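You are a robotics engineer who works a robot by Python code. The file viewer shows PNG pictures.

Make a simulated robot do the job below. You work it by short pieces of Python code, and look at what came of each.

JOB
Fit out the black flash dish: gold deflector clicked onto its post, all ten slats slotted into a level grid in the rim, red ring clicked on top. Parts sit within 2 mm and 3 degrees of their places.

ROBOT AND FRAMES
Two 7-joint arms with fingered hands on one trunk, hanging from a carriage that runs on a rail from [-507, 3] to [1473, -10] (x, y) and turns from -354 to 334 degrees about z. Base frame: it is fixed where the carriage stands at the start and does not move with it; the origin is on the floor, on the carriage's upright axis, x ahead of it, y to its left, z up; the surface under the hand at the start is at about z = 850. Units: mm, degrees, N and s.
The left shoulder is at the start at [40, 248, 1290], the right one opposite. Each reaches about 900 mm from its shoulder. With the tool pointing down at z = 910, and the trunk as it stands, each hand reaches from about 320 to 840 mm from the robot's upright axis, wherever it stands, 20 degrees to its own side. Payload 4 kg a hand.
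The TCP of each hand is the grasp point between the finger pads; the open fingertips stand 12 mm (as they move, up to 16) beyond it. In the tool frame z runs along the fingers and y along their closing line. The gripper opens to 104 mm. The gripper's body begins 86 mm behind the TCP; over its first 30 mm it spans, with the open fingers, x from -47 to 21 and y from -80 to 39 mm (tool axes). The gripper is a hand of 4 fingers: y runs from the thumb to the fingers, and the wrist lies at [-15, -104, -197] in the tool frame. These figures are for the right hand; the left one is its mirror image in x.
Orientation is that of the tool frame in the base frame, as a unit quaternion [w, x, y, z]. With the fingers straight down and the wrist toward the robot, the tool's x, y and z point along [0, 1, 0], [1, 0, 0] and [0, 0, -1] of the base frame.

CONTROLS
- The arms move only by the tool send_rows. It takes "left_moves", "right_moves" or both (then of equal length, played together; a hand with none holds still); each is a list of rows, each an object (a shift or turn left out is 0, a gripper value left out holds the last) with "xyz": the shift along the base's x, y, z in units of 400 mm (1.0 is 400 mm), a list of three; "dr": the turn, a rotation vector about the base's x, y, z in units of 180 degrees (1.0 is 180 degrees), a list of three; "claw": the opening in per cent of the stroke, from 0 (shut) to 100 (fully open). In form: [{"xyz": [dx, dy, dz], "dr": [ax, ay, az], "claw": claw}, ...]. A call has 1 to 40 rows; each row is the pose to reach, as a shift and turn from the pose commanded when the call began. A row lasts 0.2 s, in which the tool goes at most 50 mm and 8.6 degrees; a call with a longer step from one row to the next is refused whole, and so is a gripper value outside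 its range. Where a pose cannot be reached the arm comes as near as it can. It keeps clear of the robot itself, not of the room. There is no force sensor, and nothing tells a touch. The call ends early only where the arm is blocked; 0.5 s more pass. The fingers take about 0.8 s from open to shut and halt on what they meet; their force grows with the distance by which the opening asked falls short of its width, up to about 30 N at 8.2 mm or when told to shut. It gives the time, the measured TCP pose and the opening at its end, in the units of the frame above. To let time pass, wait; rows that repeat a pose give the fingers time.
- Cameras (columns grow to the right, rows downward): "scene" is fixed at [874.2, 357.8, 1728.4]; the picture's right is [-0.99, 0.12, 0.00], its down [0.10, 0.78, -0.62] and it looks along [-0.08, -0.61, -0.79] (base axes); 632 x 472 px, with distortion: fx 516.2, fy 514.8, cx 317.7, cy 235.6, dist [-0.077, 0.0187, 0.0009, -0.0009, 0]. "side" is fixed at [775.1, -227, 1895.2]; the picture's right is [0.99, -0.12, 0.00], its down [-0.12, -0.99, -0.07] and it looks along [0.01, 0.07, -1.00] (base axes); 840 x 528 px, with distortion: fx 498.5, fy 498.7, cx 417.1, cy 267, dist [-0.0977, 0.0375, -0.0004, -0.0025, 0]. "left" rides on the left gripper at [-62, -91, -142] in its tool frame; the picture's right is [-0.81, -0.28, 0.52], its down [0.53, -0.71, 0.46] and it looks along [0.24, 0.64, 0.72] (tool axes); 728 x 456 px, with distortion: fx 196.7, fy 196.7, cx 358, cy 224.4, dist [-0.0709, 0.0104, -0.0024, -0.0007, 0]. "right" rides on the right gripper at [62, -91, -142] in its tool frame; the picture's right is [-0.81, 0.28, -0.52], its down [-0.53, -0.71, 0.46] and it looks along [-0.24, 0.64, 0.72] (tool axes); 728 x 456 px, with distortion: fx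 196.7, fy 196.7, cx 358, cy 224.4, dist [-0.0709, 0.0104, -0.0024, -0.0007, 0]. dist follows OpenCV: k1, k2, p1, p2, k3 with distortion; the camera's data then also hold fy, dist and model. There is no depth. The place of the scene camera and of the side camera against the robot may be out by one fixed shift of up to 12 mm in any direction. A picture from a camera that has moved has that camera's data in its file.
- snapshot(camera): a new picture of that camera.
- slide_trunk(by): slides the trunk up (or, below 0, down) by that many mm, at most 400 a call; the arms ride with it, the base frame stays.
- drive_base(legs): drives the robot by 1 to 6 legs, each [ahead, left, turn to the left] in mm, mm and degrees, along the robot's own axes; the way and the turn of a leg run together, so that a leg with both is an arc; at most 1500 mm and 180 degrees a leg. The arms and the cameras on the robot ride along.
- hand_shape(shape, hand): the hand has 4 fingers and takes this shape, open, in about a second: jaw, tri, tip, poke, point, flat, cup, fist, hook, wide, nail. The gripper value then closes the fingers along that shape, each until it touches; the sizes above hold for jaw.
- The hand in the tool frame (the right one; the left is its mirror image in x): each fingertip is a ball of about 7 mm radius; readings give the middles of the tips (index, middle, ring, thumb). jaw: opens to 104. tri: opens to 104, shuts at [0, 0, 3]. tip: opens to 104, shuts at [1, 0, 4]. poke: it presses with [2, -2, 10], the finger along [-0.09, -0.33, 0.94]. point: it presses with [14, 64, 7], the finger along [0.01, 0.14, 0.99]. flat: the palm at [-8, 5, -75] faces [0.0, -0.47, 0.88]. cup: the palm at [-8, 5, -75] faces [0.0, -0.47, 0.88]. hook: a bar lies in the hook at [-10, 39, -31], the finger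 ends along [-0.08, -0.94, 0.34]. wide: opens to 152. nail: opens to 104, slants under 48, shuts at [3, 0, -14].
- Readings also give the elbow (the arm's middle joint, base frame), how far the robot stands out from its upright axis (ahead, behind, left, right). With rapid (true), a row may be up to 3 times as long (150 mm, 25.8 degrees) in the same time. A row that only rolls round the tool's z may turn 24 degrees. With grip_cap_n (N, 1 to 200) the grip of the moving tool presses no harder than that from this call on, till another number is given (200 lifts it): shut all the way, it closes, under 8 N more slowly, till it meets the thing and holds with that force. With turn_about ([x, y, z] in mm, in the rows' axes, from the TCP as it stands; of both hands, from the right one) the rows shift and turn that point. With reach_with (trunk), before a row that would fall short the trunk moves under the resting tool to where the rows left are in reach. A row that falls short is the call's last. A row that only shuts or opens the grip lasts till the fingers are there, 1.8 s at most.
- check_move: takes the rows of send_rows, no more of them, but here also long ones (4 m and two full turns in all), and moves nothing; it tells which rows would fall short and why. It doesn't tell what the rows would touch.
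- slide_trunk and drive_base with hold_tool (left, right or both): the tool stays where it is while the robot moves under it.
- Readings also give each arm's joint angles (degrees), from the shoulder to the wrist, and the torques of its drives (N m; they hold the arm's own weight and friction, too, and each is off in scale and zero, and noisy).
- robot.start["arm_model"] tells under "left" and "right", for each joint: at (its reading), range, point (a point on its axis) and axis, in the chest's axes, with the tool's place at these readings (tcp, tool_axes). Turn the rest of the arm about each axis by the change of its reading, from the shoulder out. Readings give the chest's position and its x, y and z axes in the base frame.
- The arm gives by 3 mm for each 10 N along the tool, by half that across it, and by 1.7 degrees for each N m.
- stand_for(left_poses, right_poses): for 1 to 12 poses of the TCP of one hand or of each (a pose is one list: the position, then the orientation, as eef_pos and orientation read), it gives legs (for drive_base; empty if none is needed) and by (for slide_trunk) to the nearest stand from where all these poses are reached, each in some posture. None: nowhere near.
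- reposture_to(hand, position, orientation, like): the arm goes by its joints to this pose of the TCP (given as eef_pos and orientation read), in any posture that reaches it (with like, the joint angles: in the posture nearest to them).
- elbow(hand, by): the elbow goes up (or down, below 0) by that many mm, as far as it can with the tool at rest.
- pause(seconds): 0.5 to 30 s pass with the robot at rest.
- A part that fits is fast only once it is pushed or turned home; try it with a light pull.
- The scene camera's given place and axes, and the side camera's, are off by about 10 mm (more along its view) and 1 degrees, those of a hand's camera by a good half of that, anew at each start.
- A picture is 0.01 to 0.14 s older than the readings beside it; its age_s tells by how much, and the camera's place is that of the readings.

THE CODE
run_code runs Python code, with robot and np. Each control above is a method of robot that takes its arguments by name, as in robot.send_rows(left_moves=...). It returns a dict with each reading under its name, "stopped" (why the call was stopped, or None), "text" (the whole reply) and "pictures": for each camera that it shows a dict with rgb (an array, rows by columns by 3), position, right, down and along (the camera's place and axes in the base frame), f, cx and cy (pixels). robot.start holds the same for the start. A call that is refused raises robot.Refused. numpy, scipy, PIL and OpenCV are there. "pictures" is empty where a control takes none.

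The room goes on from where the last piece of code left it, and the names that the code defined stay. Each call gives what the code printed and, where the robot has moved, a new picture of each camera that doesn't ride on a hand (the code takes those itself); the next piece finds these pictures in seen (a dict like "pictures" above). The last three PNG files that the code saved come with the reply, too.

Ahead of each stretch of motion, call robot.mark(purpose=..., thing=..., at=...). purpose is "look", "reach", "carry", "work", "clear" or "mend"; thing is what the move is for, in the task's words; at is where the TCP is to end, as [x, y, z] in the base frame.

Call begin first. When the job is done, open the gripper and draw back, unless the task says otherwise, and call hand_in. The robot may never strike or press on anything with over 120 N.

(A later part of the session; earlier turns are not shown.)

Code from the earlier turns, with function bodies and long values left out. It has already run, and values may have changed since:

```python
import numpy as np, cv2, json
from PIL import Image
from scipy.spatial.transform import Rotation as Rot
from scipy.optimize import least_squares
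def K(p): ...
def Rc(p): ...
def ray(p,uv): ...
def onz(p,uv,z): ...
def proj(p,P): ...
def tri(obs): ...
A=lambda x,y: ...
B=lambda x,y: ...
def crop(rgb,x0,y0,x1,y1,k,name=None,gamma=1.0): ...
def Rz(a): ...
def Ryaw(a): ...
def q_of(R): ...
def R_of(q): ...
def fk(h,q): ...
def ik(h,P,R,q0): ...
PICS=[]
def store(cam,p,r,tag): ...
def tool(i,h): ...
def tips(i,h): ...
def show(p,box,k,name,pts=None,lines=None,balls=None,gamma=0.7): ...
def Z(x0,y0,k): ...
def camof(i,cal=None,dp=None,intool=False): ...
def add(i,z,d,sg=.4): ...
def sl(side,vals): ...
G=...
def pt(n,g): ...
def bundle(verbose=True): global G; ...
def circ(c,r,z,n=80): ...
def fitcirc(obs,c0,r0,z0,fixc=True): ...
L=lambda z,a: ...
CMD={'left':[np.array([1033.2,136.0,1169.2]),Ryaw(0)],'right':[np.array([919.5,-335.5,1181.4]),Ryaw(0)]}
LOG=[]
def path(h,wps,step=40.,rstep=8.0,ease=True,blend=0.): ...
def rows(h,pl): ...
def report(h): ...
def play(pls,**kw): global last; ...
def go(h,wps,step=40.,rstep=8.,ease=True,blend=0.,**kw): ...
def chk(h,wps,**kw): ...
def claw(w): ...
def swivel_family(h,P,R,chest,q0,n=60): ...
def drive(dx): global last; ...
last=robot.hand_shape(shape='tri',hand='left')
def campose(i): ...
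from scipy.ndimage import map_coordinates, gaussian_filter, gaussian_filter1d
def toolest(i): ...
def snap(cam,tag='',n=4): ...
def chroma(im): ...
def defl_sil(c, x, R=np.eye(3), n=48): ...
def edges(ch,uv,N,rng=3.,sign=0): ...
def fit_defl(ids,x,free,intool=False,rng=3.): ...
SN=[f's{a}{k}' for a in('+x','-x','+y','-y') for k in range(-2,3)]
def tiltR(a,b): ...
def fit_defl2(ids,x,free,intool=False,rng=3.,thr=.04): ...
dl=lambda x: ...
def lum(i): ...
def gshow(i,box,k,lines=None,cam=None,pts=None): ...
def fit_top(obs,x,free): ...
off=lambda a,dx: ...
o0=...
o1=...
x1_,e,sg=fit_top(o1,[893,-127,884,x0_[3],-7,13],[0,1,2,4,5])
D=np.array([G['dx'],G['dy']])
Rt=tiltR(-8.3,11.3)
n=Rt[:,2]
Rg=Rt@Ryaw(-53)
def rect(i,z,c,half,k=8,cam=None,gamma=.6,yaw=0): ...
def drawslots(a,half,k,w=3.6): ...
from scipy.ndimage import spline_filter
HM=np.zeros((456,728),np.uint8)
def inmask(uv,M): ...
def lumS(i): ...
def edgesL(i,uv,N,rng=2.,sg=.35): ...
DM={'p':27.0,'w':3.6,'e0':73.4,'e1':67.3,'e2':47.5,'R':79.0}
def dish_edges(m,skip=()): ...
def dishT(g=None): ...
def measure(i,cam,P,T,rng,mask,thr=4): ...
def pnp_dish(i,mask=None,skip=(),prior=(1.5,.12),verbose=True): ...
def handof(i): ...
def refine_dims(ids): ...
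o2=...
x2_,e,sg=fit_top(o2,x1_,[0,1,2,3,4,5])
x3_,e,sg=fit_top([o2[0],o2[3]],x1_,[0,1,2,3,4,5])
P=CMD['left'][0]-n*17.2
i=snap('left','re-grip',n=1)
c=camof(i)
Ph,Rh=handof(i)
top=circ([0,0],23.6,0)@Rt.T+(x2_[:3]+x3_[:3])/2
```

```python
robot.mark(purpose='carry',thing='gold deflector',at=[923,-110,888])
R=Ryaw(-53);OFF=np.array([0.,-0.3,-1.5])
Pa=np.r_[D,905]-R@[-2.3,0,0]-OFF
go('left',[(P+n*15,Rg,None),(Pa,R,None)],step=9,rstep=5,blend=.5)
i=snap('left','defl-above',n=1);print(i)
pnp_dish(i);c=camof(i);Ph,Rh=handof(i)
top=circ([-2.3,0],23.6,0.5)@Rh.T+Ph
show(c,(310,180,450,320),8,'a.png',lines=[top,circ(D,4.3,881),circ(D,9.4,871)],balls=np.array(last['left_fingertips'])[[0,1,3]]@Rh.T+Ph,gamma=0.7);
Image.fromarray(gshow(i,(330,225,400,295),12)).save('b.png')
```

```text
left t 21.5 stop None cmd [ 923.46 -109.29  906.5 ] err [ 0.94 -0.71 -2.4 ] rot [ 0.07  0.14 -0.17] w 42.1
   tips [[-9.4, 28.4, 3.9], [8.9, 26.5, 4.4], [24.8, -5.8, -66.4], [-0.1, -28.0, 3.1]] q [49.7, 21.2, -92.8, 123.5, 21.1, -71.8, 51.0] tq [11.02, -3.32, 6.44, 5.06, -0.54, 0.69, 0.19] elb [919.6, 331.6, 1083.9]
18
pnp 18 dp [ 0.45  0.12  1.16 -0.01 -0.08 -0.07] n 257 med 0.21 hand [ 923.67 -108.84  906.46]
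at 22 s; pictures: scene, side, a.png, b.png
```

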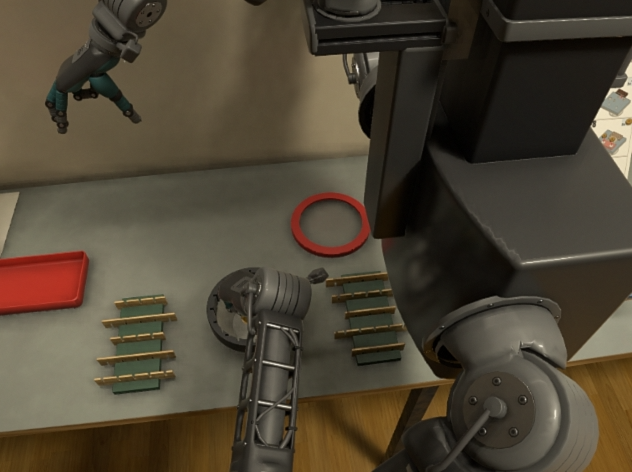

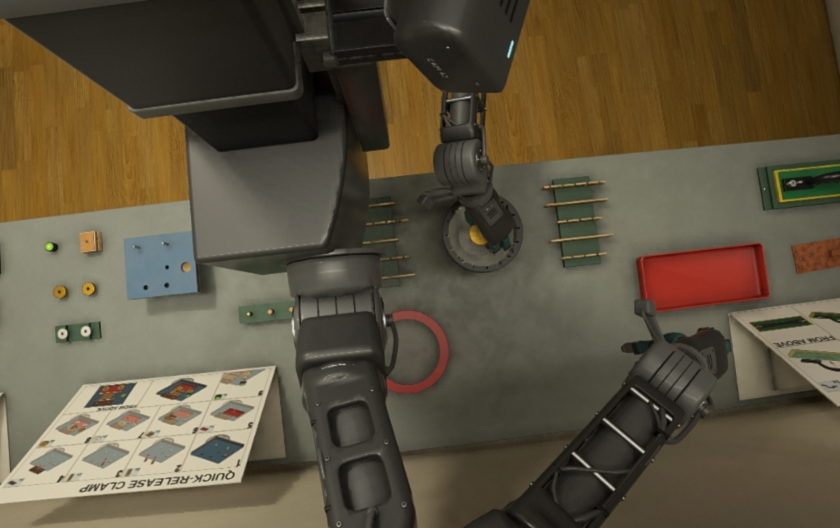

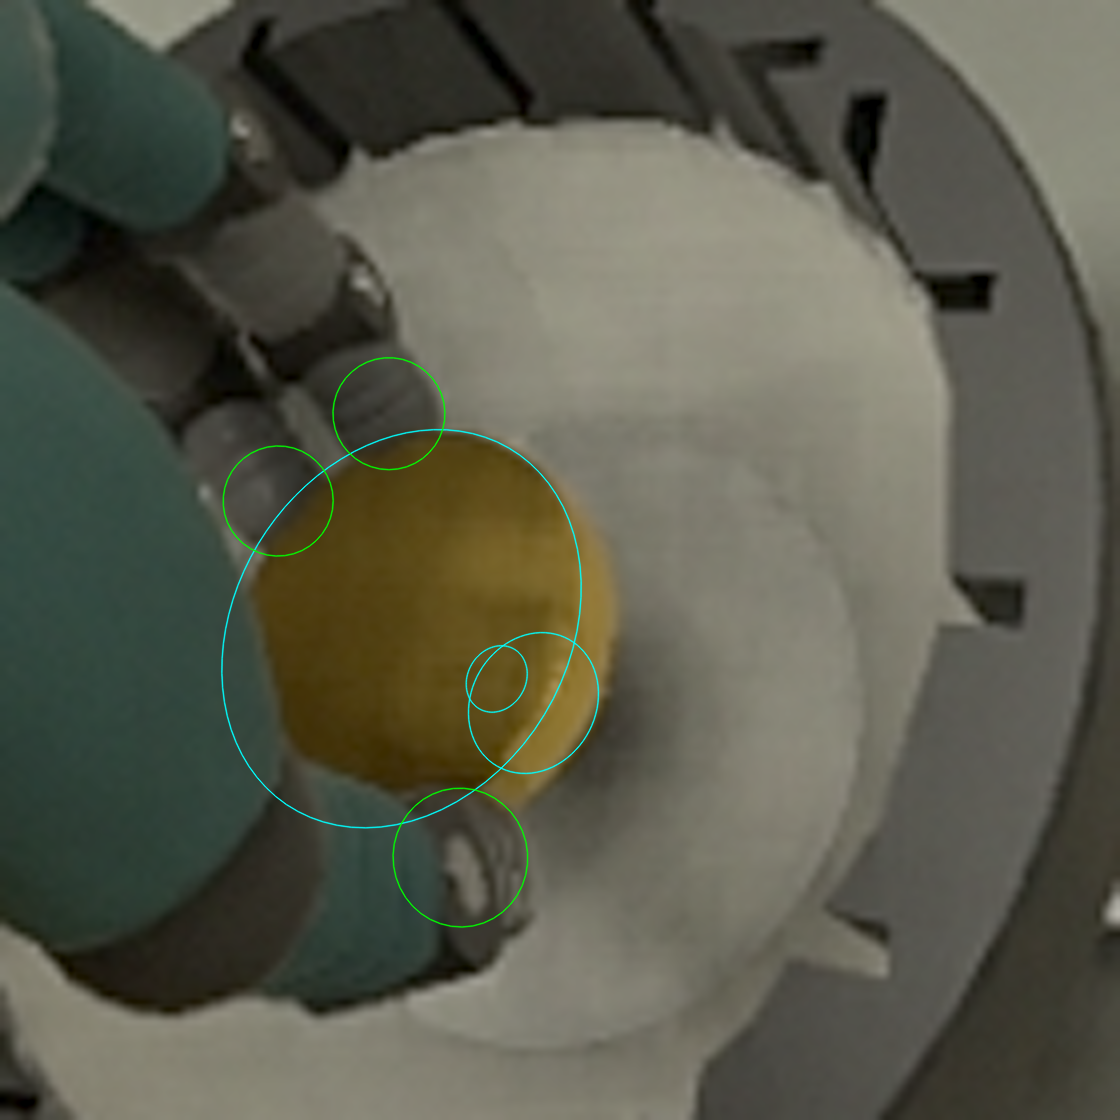

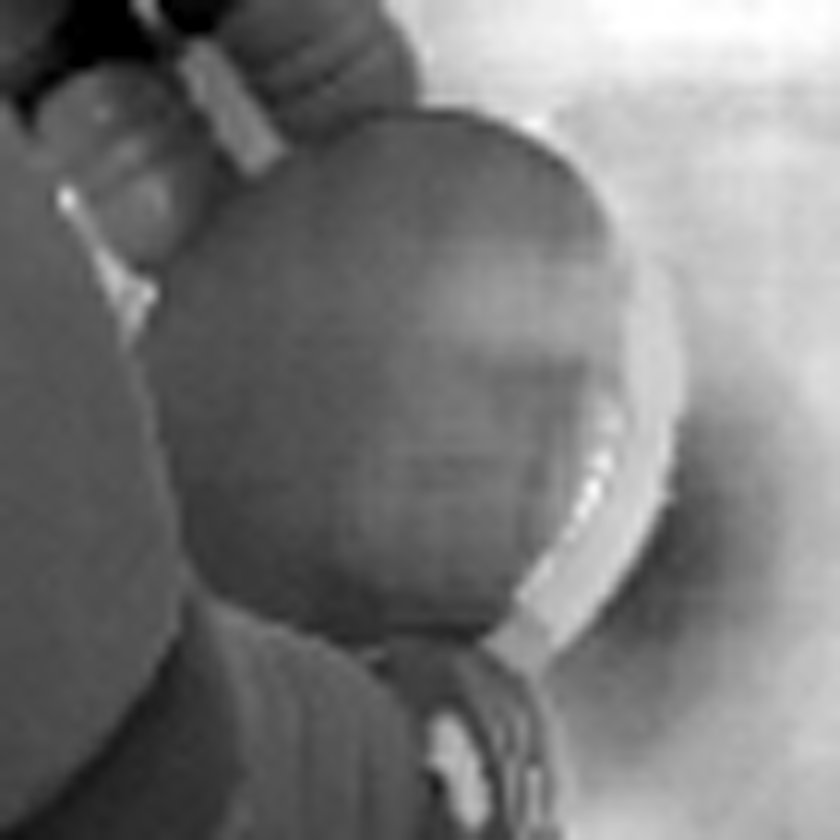

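```python
j=snap('side','defl-above',n=2)
ob=[(18,L(Z(330,225,12),[(150,310),(230,205),(320,140),(430,108),(530,135),(600,210),(632,320),(620,440),(570,550),(510,620)]))]
for z in(905,906,907):
    xx,e,sg=fit_top(ob,[921,-111,z,23.55,0,0],[0,1]);print(xx,e,xx[:2]-D)
xx,e,sg=fit_top(ob,[921,-111,906,23.55,0,0],[0,1,4,5]);print(xx,e,sg)
xx,e,sg=fit_top(ob,[921,-111,906,23.55,0,0],[0,1]);
Image.fromarray(show(camof(j),(435,190,530,280),11,None,lines=[circ(xx,23.55,906),circ(D,79.1,G['dz'])],pts=[pt(n_,G) for n_ in SN])).save('a.png')
```

```text
[ 921.72 -110.05  905.     23.55    0.      0.  ] 0.6059226057140262 [0.1  0.92]
[ 921.17 -109.67  906.     23.55    0.      0.  ] 0.7216863427803671 [-0.45  1.3 ]
[ 920.62 -109.28  907.     23.55    0.      0.  ] 0.837669897522118 [-1.    1.69]
[ 920.79 -109.71  906.     23.55    0.26    3.18] 0.13766029043370065 [0.19 0.24 1.28 0.82]
at 22 s; pictures: a.png
```

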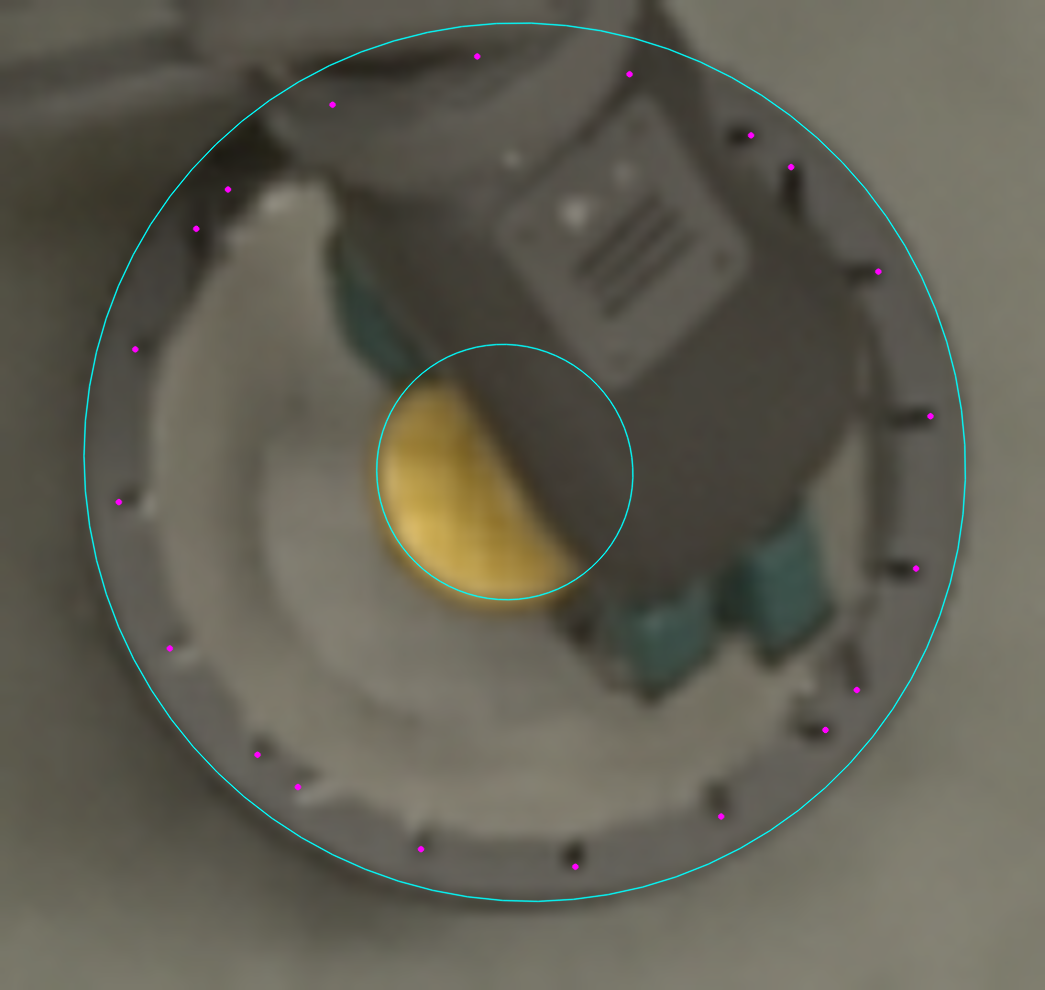

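```python
R=tiltR(0,-2)@Ryaw(-53);P=CMD['left'][0]+[0.8,-1.1,0]
go('left',[(P+[0,0,-4],R,None),(P+[0,0,-12],R,None)],step=4,ease=False)
def defl_view(tag):
    i=snap('left',tag,n=1);pnp_dish(i);c=camof(i);Ph,Rh=handof(i);print('hand-cmd',Ph-CMD['left'][0])
    top=circ([-2.9,-0.5],23.55,0.5)@Rh.T+Ph
    show(c,(310,180,450,320),7,'a.png',lines=[top],gamma=0.7);return i
i=defl_view('defl-in')
```

```text
left t 22.6 stop None cmd [ 924.26 -110.39  894.5 ] err [ 1.14 -1.31  3.1 ] rot [-0.24 -0.14 -0.5 ] w 42.1
   tips [[-9.1, 27.9, 3.8], [8.9, 26.5, 4.4], [24.8, -5.8, -66.4], [0.9, -27.9, 2.9]] q [48.8, 21.1, -94.1, 123.0, 16.9, -71.0, 51.5] tq [8.78, -0.93, 3.62, 3.15, 0.05, 0.13, 0.17] elb [915.6, 334.2, 1079.6]
pnp 20 dp [ 0.55  1.34 -0.06  0.06 -0.01 -0.07] n 255 med 0.19 hand [ 925.75 -110.91  898.84]
hand-cmd [ 1.49 -0.53  4.34]
at 23 s; pictures: scene, side, a.png
```

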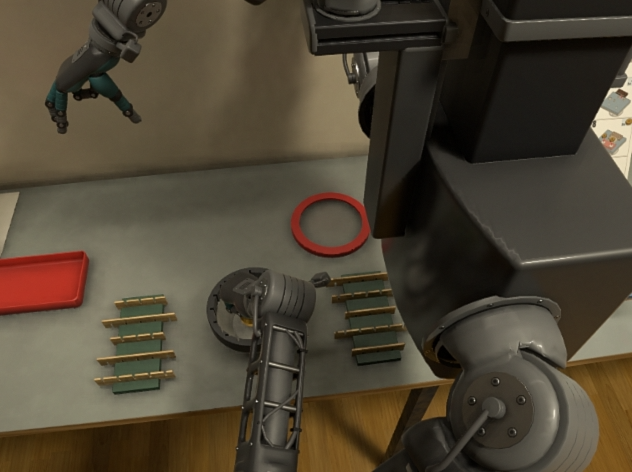

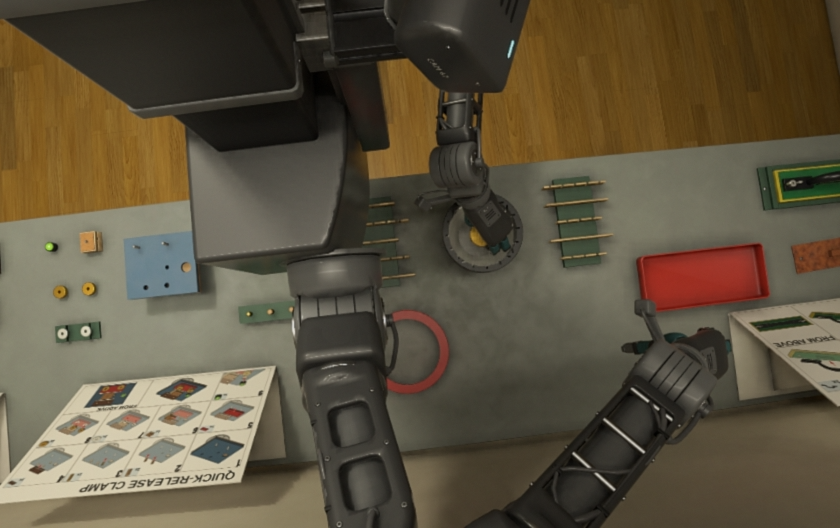

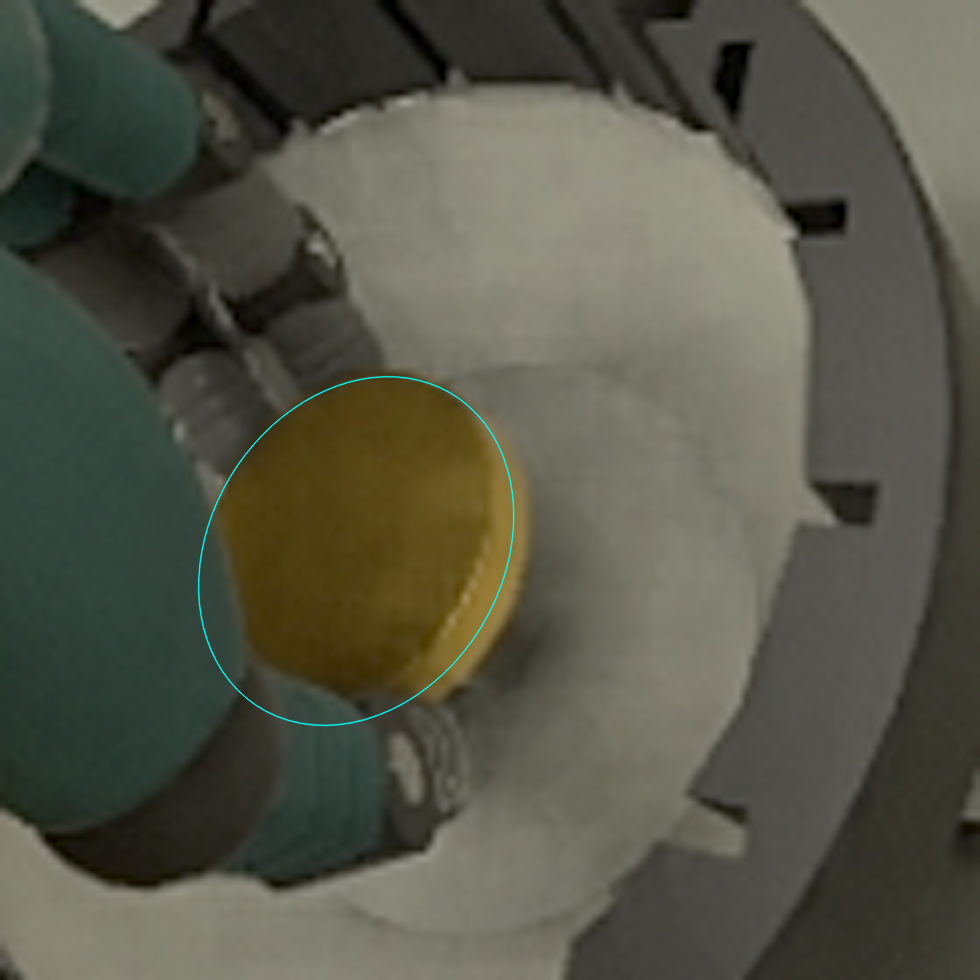

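```python
j=snap('side','defl-on',n=3);i=snap('left','defl-on',n=3);print(i,j);pnp_dish(i)
Image.fromarray(gshow(i,(330,225,400,295),14)).save('a.png')
Image.fromarray(np.hstack([gshow(19,(462,215,497,250),20),gshow(j,(462,215,497,250),20)])).save('b.png')
```

```text
22 21
pnp 22 dp [ 0.54  1.35 -0.06  0.06 -0.01 -0.06] n 255 med 0.2 hand [ 925.73 -110.9   898.84]
at 23 s; pictures: a.png, b.png
```

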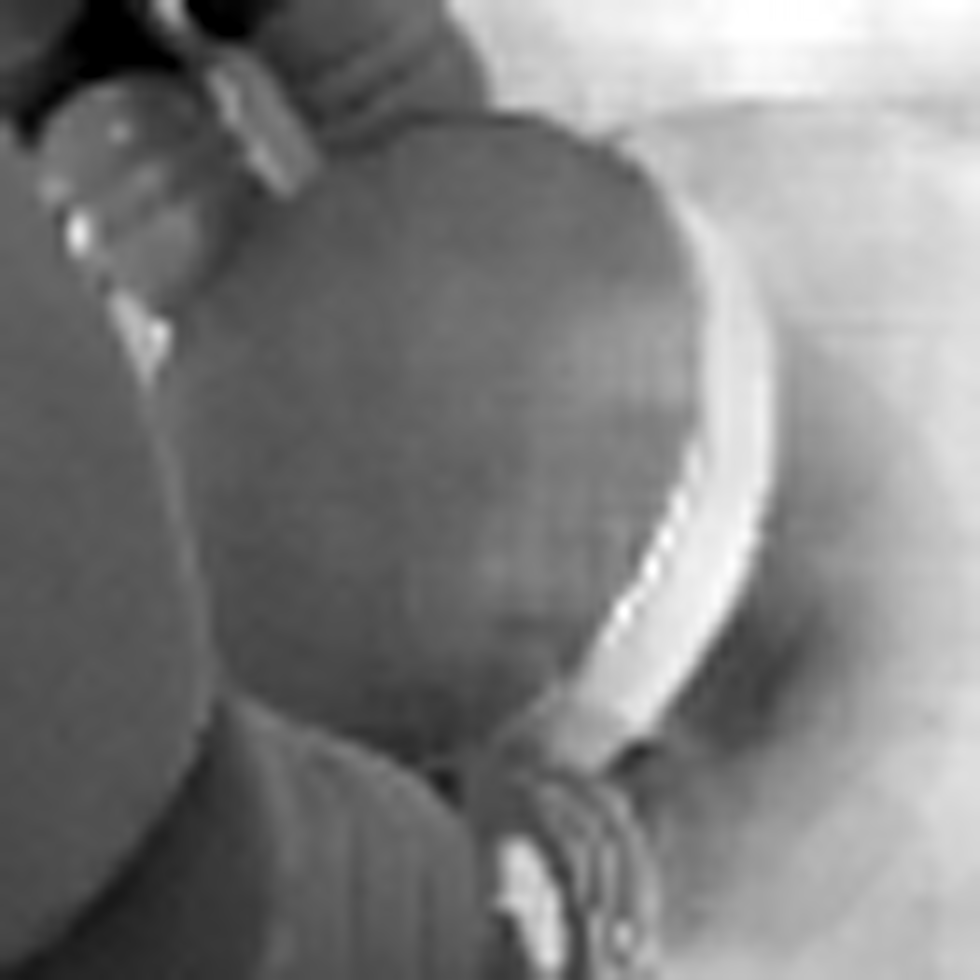

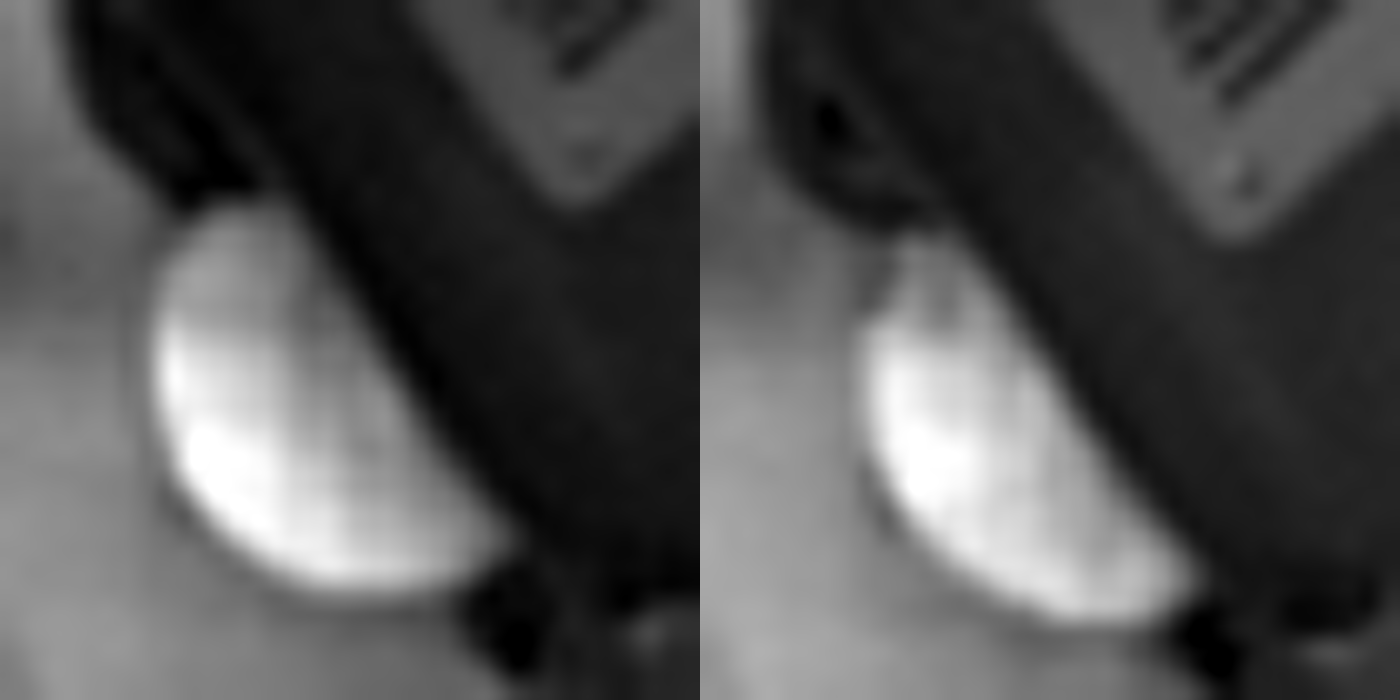

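```python
def side_shift(i,mask=None,skip=()):
    cam=camof(i);Rd,td=dishT();P,T,tag=dish_edges(DM,skip);P=P[tag==1]@Rd.T+td;T=T[tag==1]@Rd.T
    mask=np.zeros(PICS[i]['rgb'].shape[:2],np.uint8) if mask is None else mask
    N,m,ok=measure(i,cam,P,T,1.5,mask,thr=2);e=m-(proj(cam,P)*N).sum(1)
    r=least_squares(lambda x:(N[ok]@x[:2]+x[2]-e[ok]),[0,0,0],loss='cauchy',f_scale=.2);return r.x
print(side_shift(1),side_shift(5),side_shift(19),side_shift(21))
def disc_res(y,dims,tops,bots):
    n=tiltR(y[3],y[4])[:,2];out=[]
    for obs,dz,r in((tops,0,dims[0]),(bots,dims[2],dims[1])):
        for i,uv in obs:
            c=camof(i);cc=y[:3]-n*dz;d=ray(c,uv);o=c['position'];Pp=o+d*(((cc-o)@n)/(d@n))[:,None]
            out.append((np.linalg.norm(Pp-cc,axis=1)-r)/(.25 if PICS[i]['cam']=='left' and i>7 else .7))
    return np.concatenate(out)
zA=Z(330,225,14);zB=Z(330,225,12);zS=Z(462,215,20)
SETS={'table':(o0,[],[1130.8,-282.6,866.5,0,0]),
'fallen':([o2[0],o2[3],o2[1],o2[2]],[(16,L(Z(335,230,12),[(690,420),(670,530),(610,620),(530,690)])),(13,L(Z(375,228,12),[(585,350),(570,430),(520,510),(450,570)]))],[895,-126,887,-8,12]),
'above':(ob+[(19,L(zS,[(152,360),(165,270),(172,470),(230,545),(320,595),(400,598),(470,570)]))],[(18,L(zB,[(660,260),(685,340),(685,430),(668,510),(620,595),(560,660)]))],[921,-110,906,0,3]),
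'on':([(22,L(zA,[(165,345),(250,230),(330,160),(420,120),(500,113),(590,140),(660,195),(700,280),(712,380),(700,480),(660,585),(600,670),(560,715)])),(21,L(zS,off([(865,390),(878,480),(930,555),(1020,615),(1100,628),(1165,612)],700)))],[(22,L(zA,[(735,230),(770,320),(780,430),(765,540),(725,640),(660,730),(610,770)]))],[923,-111,899,0,6])}
def f(x):
    out=[]
    for j,(k,(t,b,_)) in enumerate(SETS.items()):
        y=x[3+5*j:8+5*j];out.append(disc_res(y,x[:3],t,b))
        if k=='table':out.append(y[3:]/.01)
    return np.concatenate(out+[[(x[0]-x[1])/.3]])
r=least_squares(f,np.r_[23.6,23.6,6.5,np.concatenate([v[2] for v in SETS.values()])],loss='soft_l1');sg=np.sqrt(np.diag(np.linalg.inv(r.jac.T@r.jac)))
DD=r.x[:3];print('dims',DD,np.sqrt((r.fun**2).mean()))
for j,k in enumerate(SETS):
    y=r.x[3+5*j:8+5*j];print(k,y,sg[3+5*j:8+5*j],'hub foot - post',(y[:3]-16.5*tiltR(*y[3:])[:,2])-np.r_[D,881])
```

```text
[-0.04 -0.36 -0.04] [ 0.03 -0.31  0.01] [0.57 0.26 0.04] [0.57 0.24 0.06]
dims [23.82 23.64  8.38] 1.44851884727822
table [1130.48 -282.59  866.82   -0.     -0.  ] [0.24 0.17 0.41 0.01 0.01] hub foot - post [ 208.86 -171.62  -30.68]
fallen [ 895.56 -126.38  886.97   -7.85   12.93] [0.15 0.22 0.45 0.74 0.53] hub foot - post [-29.75 -17.64  -9.96]
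above [ 921.33 -109.92  905.18    0.53    3.52] [0.47 0.29 0.79 0.97 0.67] hub foot - post [-1.3   1.2   7.71]
on [ 923.57 -112.17  899.93   -0.19    3.33] [0.51 0.3  0.74 0.72 0.56] hub foot - post [ 0.99 -1.25  2.46]
at 23 s; pictures: none, as the robot has not moved
```

```python
def reg(i,j,box,mask=None):
    x0,y0,x1,y1=box;a=gaussian_filter(lum(i),.7)[y0:y1,x0:x1];b=gaussian_filter(lum(j),.7)[y0:y1,x0:x1]
    a=a-gaussian_filter(a,3);b=b-gaussian_filter(b,3)
    W=np.eye(2,3,dtype=np.float32)
    try: cc,W=cv2.findTransformECC(a.astype(np.float32),b.astype(np.float32),W,cv2.MOTION_TRANSLATION,(3,100,1e-5),None,1)
    except Exception as e: return None
    return W[:,2].round(2),round(cc,2)
for j in(5,15,19,21):
    print(j,'tray',reg(1,j,(632,240,700,290)),'rack',reg(1,j,(560,170,620,272)),'ring',reg(1,j,(415,305,455,398)),'blue',reg(1,j,(120,228,180,305)),'dish low',reg(1,j,(445,255,520,278)),'dish left',reg(1,j,(436,215,452,262)),'dish right',reg(1,j,(514,205,530,255)))
```

```text
5 tray (array([0.01, 0.02], dtype=float32), 1.0) rack (array([-0.01,  0.01], dtype=float32), 1.0) ring (array([-0.49, -0.56], dtype=float32), 0.59) blue (array([ 1.44, -1.25], dtype=float32), 0.06) dish low (array([-0.04, -0.01], dtype=float32), 1.0) dish left (array([-0.04,  0.  ], dtype=float32), 1.0) dish right (array([ 0.  , -0.01], dtype=float32), 1.0)
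15 tray (array([ 0.04, -0.01], dtype=float32), 1.0) rack (array([-0.03, -0.01], dtype=float32), 0.98) ring (array([-0.04, -0.13], dtype=float32), 0.87) blue (array([ 0.02, -0.01], dtype=float32), 0.99) dish low (array([-0.44,  0.3 ], dtype=float32), 0.69) dish left (array([-0.57,  0.15], dtype=float32), 0.83) dish right (array([-0.11,  0.13], dtype=float32), 0.66)
19 tray (array([ 0.01, -0.  ], dtype=float32), 1.0) rack (array([-0.  ,  0.02], dtype=float32), 1.0) ring (array([-0.07, -0.15], dtype=float32), 0.87) blue (array([ 0.02, -0.02], dtype=float32), 0.99) dish low (array([-0.36,  0.05], dtype=float32), 0.85) dish left (array([-0.64,  0.27], dtype=float32), 0.82) dish right (array([-0.22, -0.03], dtype=float32), 0.82)
21 tray (array([ 0.04, -0.02], dtype=float32), 1.0) rack (array([-0.03,  0.01], dtype=float32), 1.0) ring (array([-0.06, -0.17], dtype=float32), 0.87) blue (array([ 0.01, -0.02], dtype=float32), 0.99) dish low (array([-0.37,  0.06], dtype=float32), 0.85) dish left (array([-0.64,  0.27], dtype=float32), 0.82) dish right (array([-0.21, -0.06], dtype=float32), 0.82)
at 23 s; pictures: none, as the robot has not moved
```

```python
robot.mark(purpose='mend',thing='gold deflector',at=[923,-109.5,902])
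R=tiltR(0,-5)@Ryaw(-53)
go('left',[(CMD['left'][0]+[0,0,6],None,None),([922.7,-109.5,902.5],R,None)],step=6,ease=False)
i=snap('left','defl-above2',n=3);pnp_dish(i);print('hand-cmd',handof(i)[0]-CMD['left'][0])
Image.fromarray(gshow(i,(330,225,400,295),14)).save('a.png')
```

```text
left t 23.7 stop None cmd [ 922.7 -109.5  902.5] err [-0.2 -0.8 -1.4] rot [-0.16  0.1  -0.35] w 41.9
   tips [[-8.9, 28.8, 4.0], [8.9, 26.5, 4.4], [24.8, -5.8, -66.4], [0.9, -28.7, 3.8]] q [49.3, 20.7, -95.8, 124.4, 13.5, -72.8, 52.9] tq [10.62, -2.47, 6.35, 5.57, -0.64, 0.45, 0.23] elb [917.5, 330.6, 1082.9]
pnp 23 dp [ 1.39  0.57  1.24  0.02 -0.05 -0.  ] n 253 med 0.21 hand [ 922.66 -110.16  902.44]
hand-cmd [-0.04 -0.66 -0.06]
at 24 s; pictures: scene, side, a.png
```

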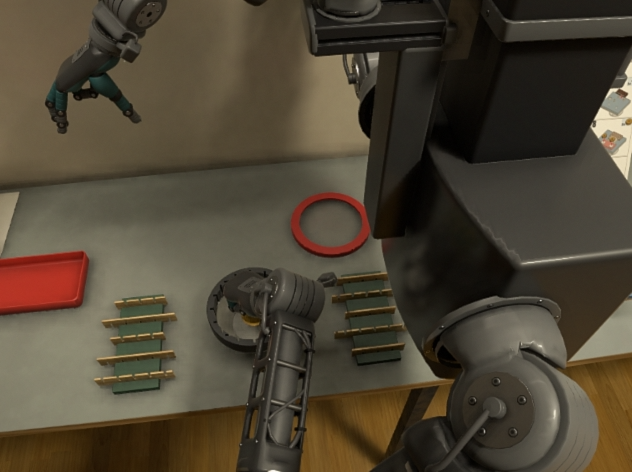

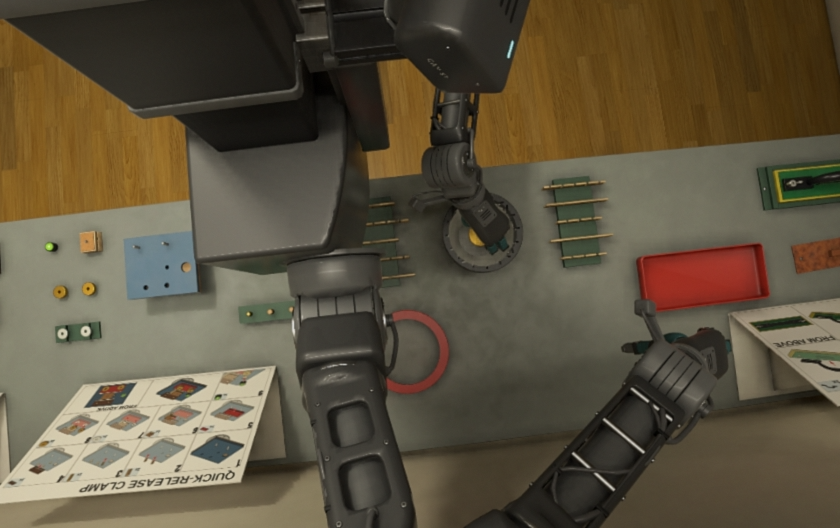

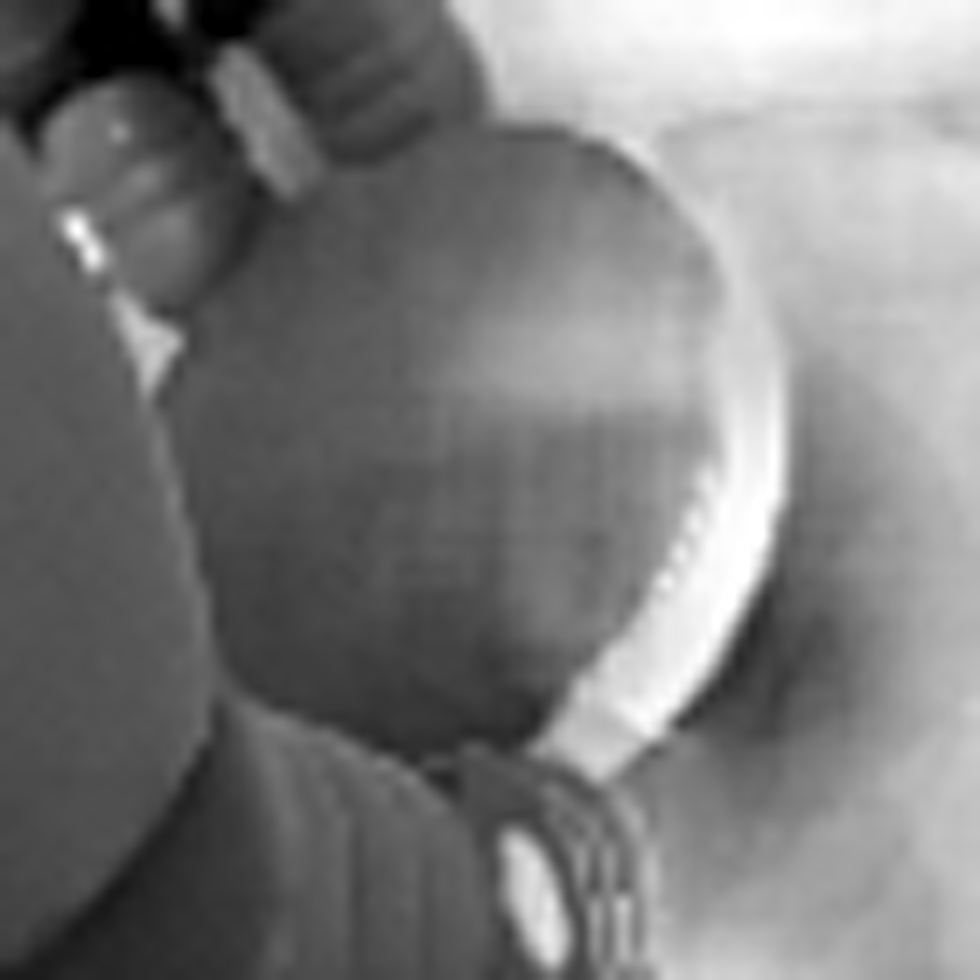

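```python
def disc_fit(i,top,bot,z):
    Ph,Rh=handof(i)
    for zz in z:
        r=least_squares(lambda y:np.r_[disc_res(y,DD,[(i,L(zA,top))],[(i,L(zA,bot))]),(y[2]-zz)/.05],[921,-111,zz,0,0],loss='soft_l1');y=r.x
        mid=y[:3]-4.2*tiltR(*y[3:])[:,2]
        print(y,round(np.sqrt((r.fun**2).mean()),2),'mid in tool',Rh.T@(mid-Ph),'foot-post',(y[:3]-16.8*tiltR(*y[3:])[:,2])-np.r_[D,881])
disc_fit(i,[(180,350),(260,235),(350,170),(440,130),(520,122),(600,140),(670,195),(718,280),(728,380),(720,480),(670,600),(610,670),(560,720)],[(780,350),(790,440),(778,540),(735,645),(670,730),(615,778)],[900.5,901.5,902.5,903.5])
t=np.array(last['left_fingertips'])[[0,1,3]];print(least_squares(lambda c:np.linalg.norm(t[:,:2]-c[:2],axis=1)-c[2],[0,0,28]).x)
```

```text
[ 921.64 -112.21  900.5     1.57   -0.85] 0.72 mid in tool [-2.36  0.65  6.03] foot-post [ 0.26 -0.78  2.71]
[ 920.94 -111.85  901.5     2.05   -0.47] 0.71 mid in tool [-2.63 -0.05  4.97] foot-post [-0.55 -0.28  3.71]
[ 920.25 -111.49  902.5     2.55   -0.15] 0.75 mid in tool [-2.89 -0.75  3.91] foot-post [-1.33  0.23  4.72]
[ 919.57 -111.12  903.5     3.06    0.08] 0.86 mid in tool [-3.13 -1.43  2.85] foot-post [-2.08  0.75  5.72]
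[-3.56  0.13 29.17]
at 24 s; pictures: none, as the robot has not moved
```

```python
robot.mark(purpose='work',thing='gold deflector',at=[923,-109.5,889])
go('left',[([922.9,-109.2,899],None,None),([922.9,-109.2,894.5],None,None)],step=3,ease=False)
i=snap('left','defl-in2',n=3);pnp_dish(i);print('hand-cmd',handof(i)[0]-CMD['left'][0])
Image.fromarray(gshow(i,(330,225,400,295),14)).save('a.png')
```

```text
left t 24.5 stop None cmd [ 922.9 -109.2  894.5] err [-0.2 -2.3 -0.5] rot [ 0.01 -0.07 -0.13] w 41.9
   tips [[-8.9, 28.8, 4.0], [8.9, 26.5, 4.4], [24.8, -5.8, -66.4], [0.9, -28.7, 3.8]] q [48.7, 20.8, -96.2, 123.5, 12.7, -71.9, 52.9] tq [10.34, -2.72, 5.92, 5.52, -0.51, 0.65, 0.23] elb [916.7, 327.3, 1079.1]
pnp 24 dp [ 1.64  0.49 -0.09  0.03 -0.01 -0.07] n 245 med 0.2 hand [ 922.96 -109.94  894.7 ]
hand-cmd [ 0.06 -0.74  0.2 ]
at 25 s; pictures: scene, side, a.png
```

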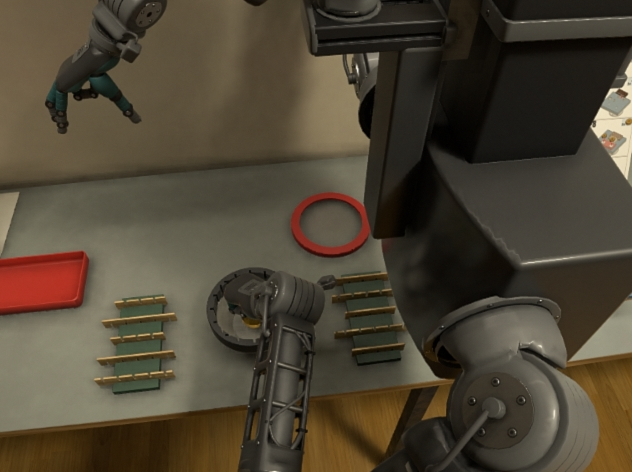

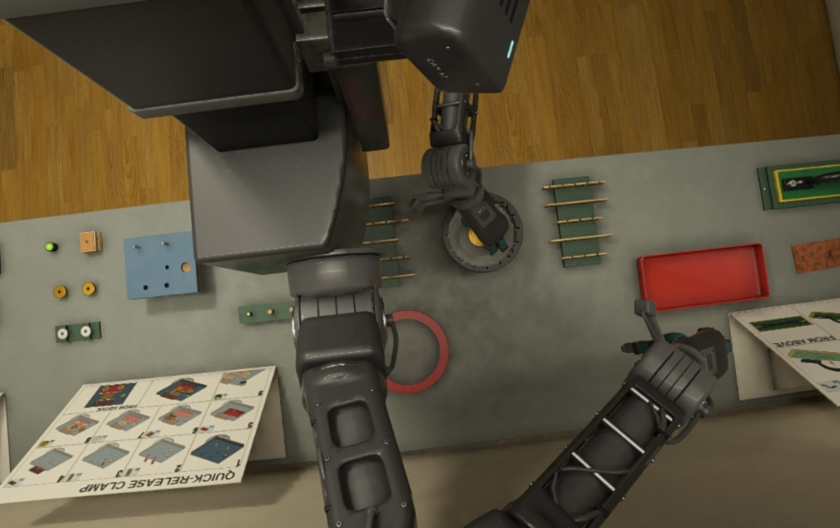

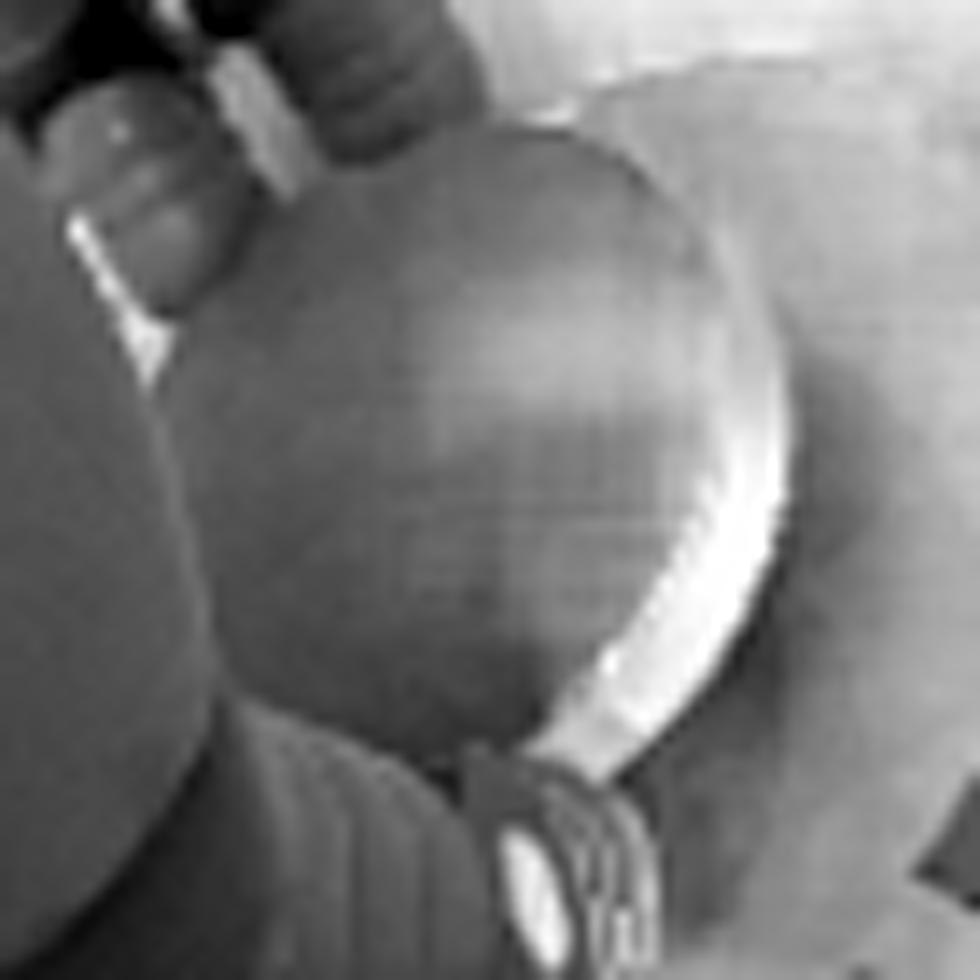

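```python
def jac(h,q):
    p0,r0,_=fk(h,q);J=[]
    for k in range(7):
        qq=np.array(q,float);qq[k]+=.01;p,r_,_=fk(h,qq);J.append(np.r_[(p-p0)/1000,Rot.from_matrix(r_@r0.T).as_rotvec()]/np.radians(.01))
    return np.array(J)
def force(r1,r0,h='left'):
    J=jac(h,r1[h+'_joint angles']);dt=np.array(r1[h+'_joint torques'])-r0[h+'_joint torques']
    w=np.array([.35,.35,.3,.25,.08,.08,.04]);A_=J[:,:3]/w[:,None]
    return np.linalg.lstsq(A_,dt/w,rcond=None)[0]
free=last
print('earlier contact',force(LOG[-3][3],free))
go('left',[([922.9,-109.2,884.5],None,None)],step=3,ease=False)
print('force',force(last,free))
i=snap('left','defl-push',n=3);pnp_dish(i);print('hand-cmd',handof(i)[0]-CMD['left'][0])
Image.fromarray(gshow(i,(330,225,400,295),14)).save('a.png')
```

```text
earlier contact [ 0.23 -0.15 -7.48]
left t 25.7 stop None cmd [ 922.9 -109.2  884.5] err [ 2.6 -1.2  0.1] rot [-0.13 -0.   -0.24] w 42.6
   tips [[-8.9, 28.8, 4.0], [8.7, 26.4, 1.8], [25.2, -3.5, -65.6], [0.9, -28.7, 3.8]] q [48.1, 21.0, -96.6, 122.4, 11.9, -70.6, 52.8] tq [9.45, -2.64, 4.92, 4.89, -0.19, 0.65, 0.25] elb [914.5, 331.3, 1076.1]
force [-0.49 -0.85 -2.91]
pnp 25 dp [ 0.38  0.89  0.59  0.13 -0.1  -0.03] n 233 med 0.22 hand [ 925.   -109.58  885.88]
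hand-cmd [ 2.1  -0.38  1.38]
at 26 s; pictures: scene, side, a.png
```

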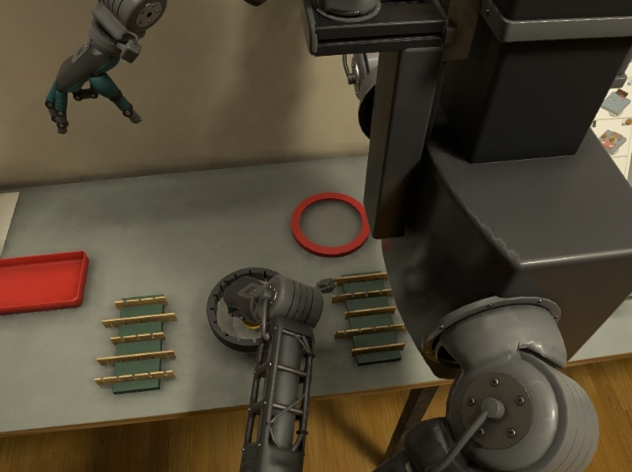

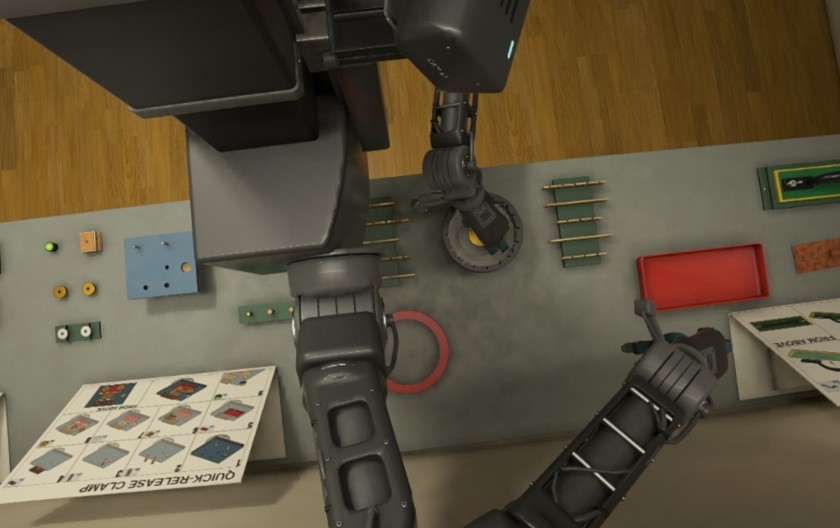

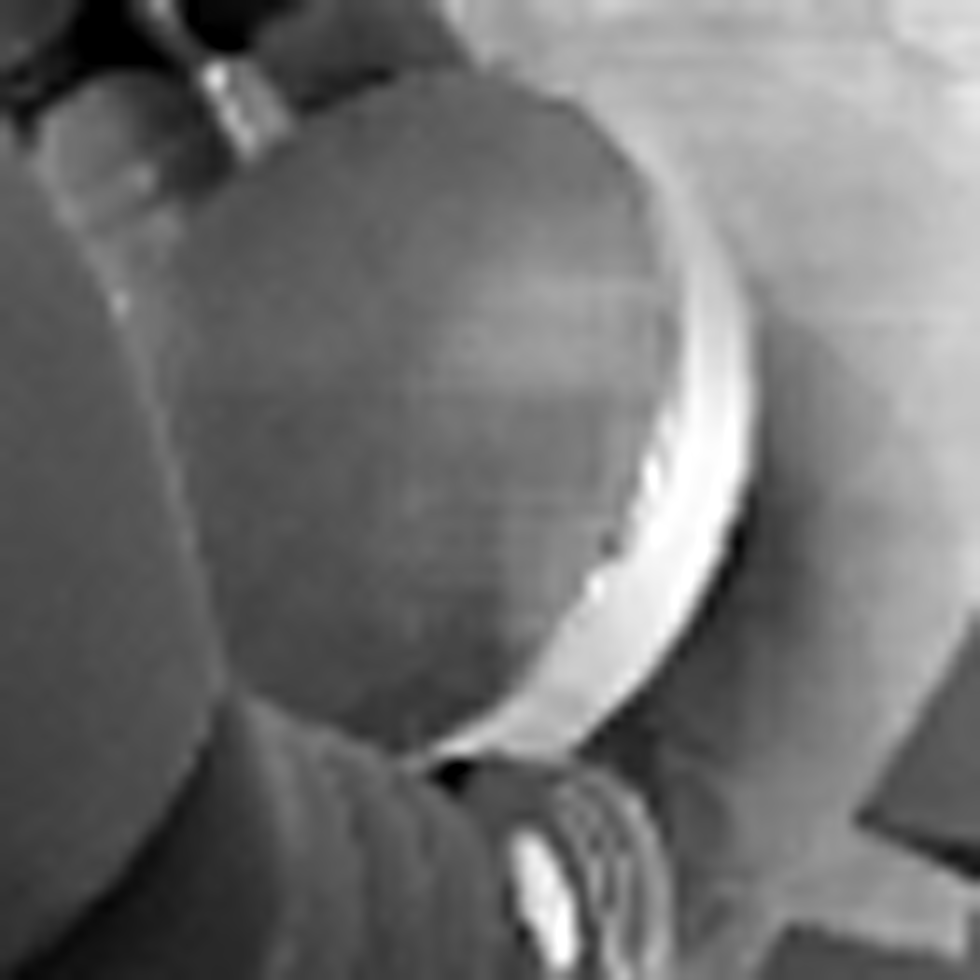

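```python
def disc_fit2(i,top,bot,zf=None):
    zf=zf or zA
    r=least_squares(lambda y:np.r_[disc_res(y,DD,[(i,L(zf,top))],[(i,L(zf,bot))] if bot else []),(y[:2]-12*tiltR(*y[3:])[:2,2]-D)/.4],[921,-111,890,0,0],loss='soft_l1');y=r.x
    print(y,round(np.sqrt((r.fun**2).mean()),2));return y
y=disc_fit2(i,[(160,250),(240,165),(330,100),(440,68),(540,88),(620,150),(672,250),(685,340),(668,450),(625,560),(560,655),(480,720)],[(745,300),(758,400),(748,490),(705,600),(640,690),(570,758)])
y=disc_fit2(24,[(180,335),(260,235),(350,170),(440,130),(520,122),(600,142),(670,195),(718,280),(728,380),(720,480),(670,600),(610,670),(560,720)],[(785,350),(793,440),(778,540),(735,645),(670,730),(615,778)])
# post and collar heights from the earlier close picture
Image.fromarray(gshow(13,(380,268,408,294),36,lines=[circ(D,4.3,881),circ(D,9.4,871),circ(D,9.4,867)])).save('a.png')
```

```text
[ 921.43 -110.92  892.67   -0.45   -0.04] 0.87
[ 921.16 -111.59  894.      2.89   -1.42] 0.62
at 26 s; pictures: a.png
```

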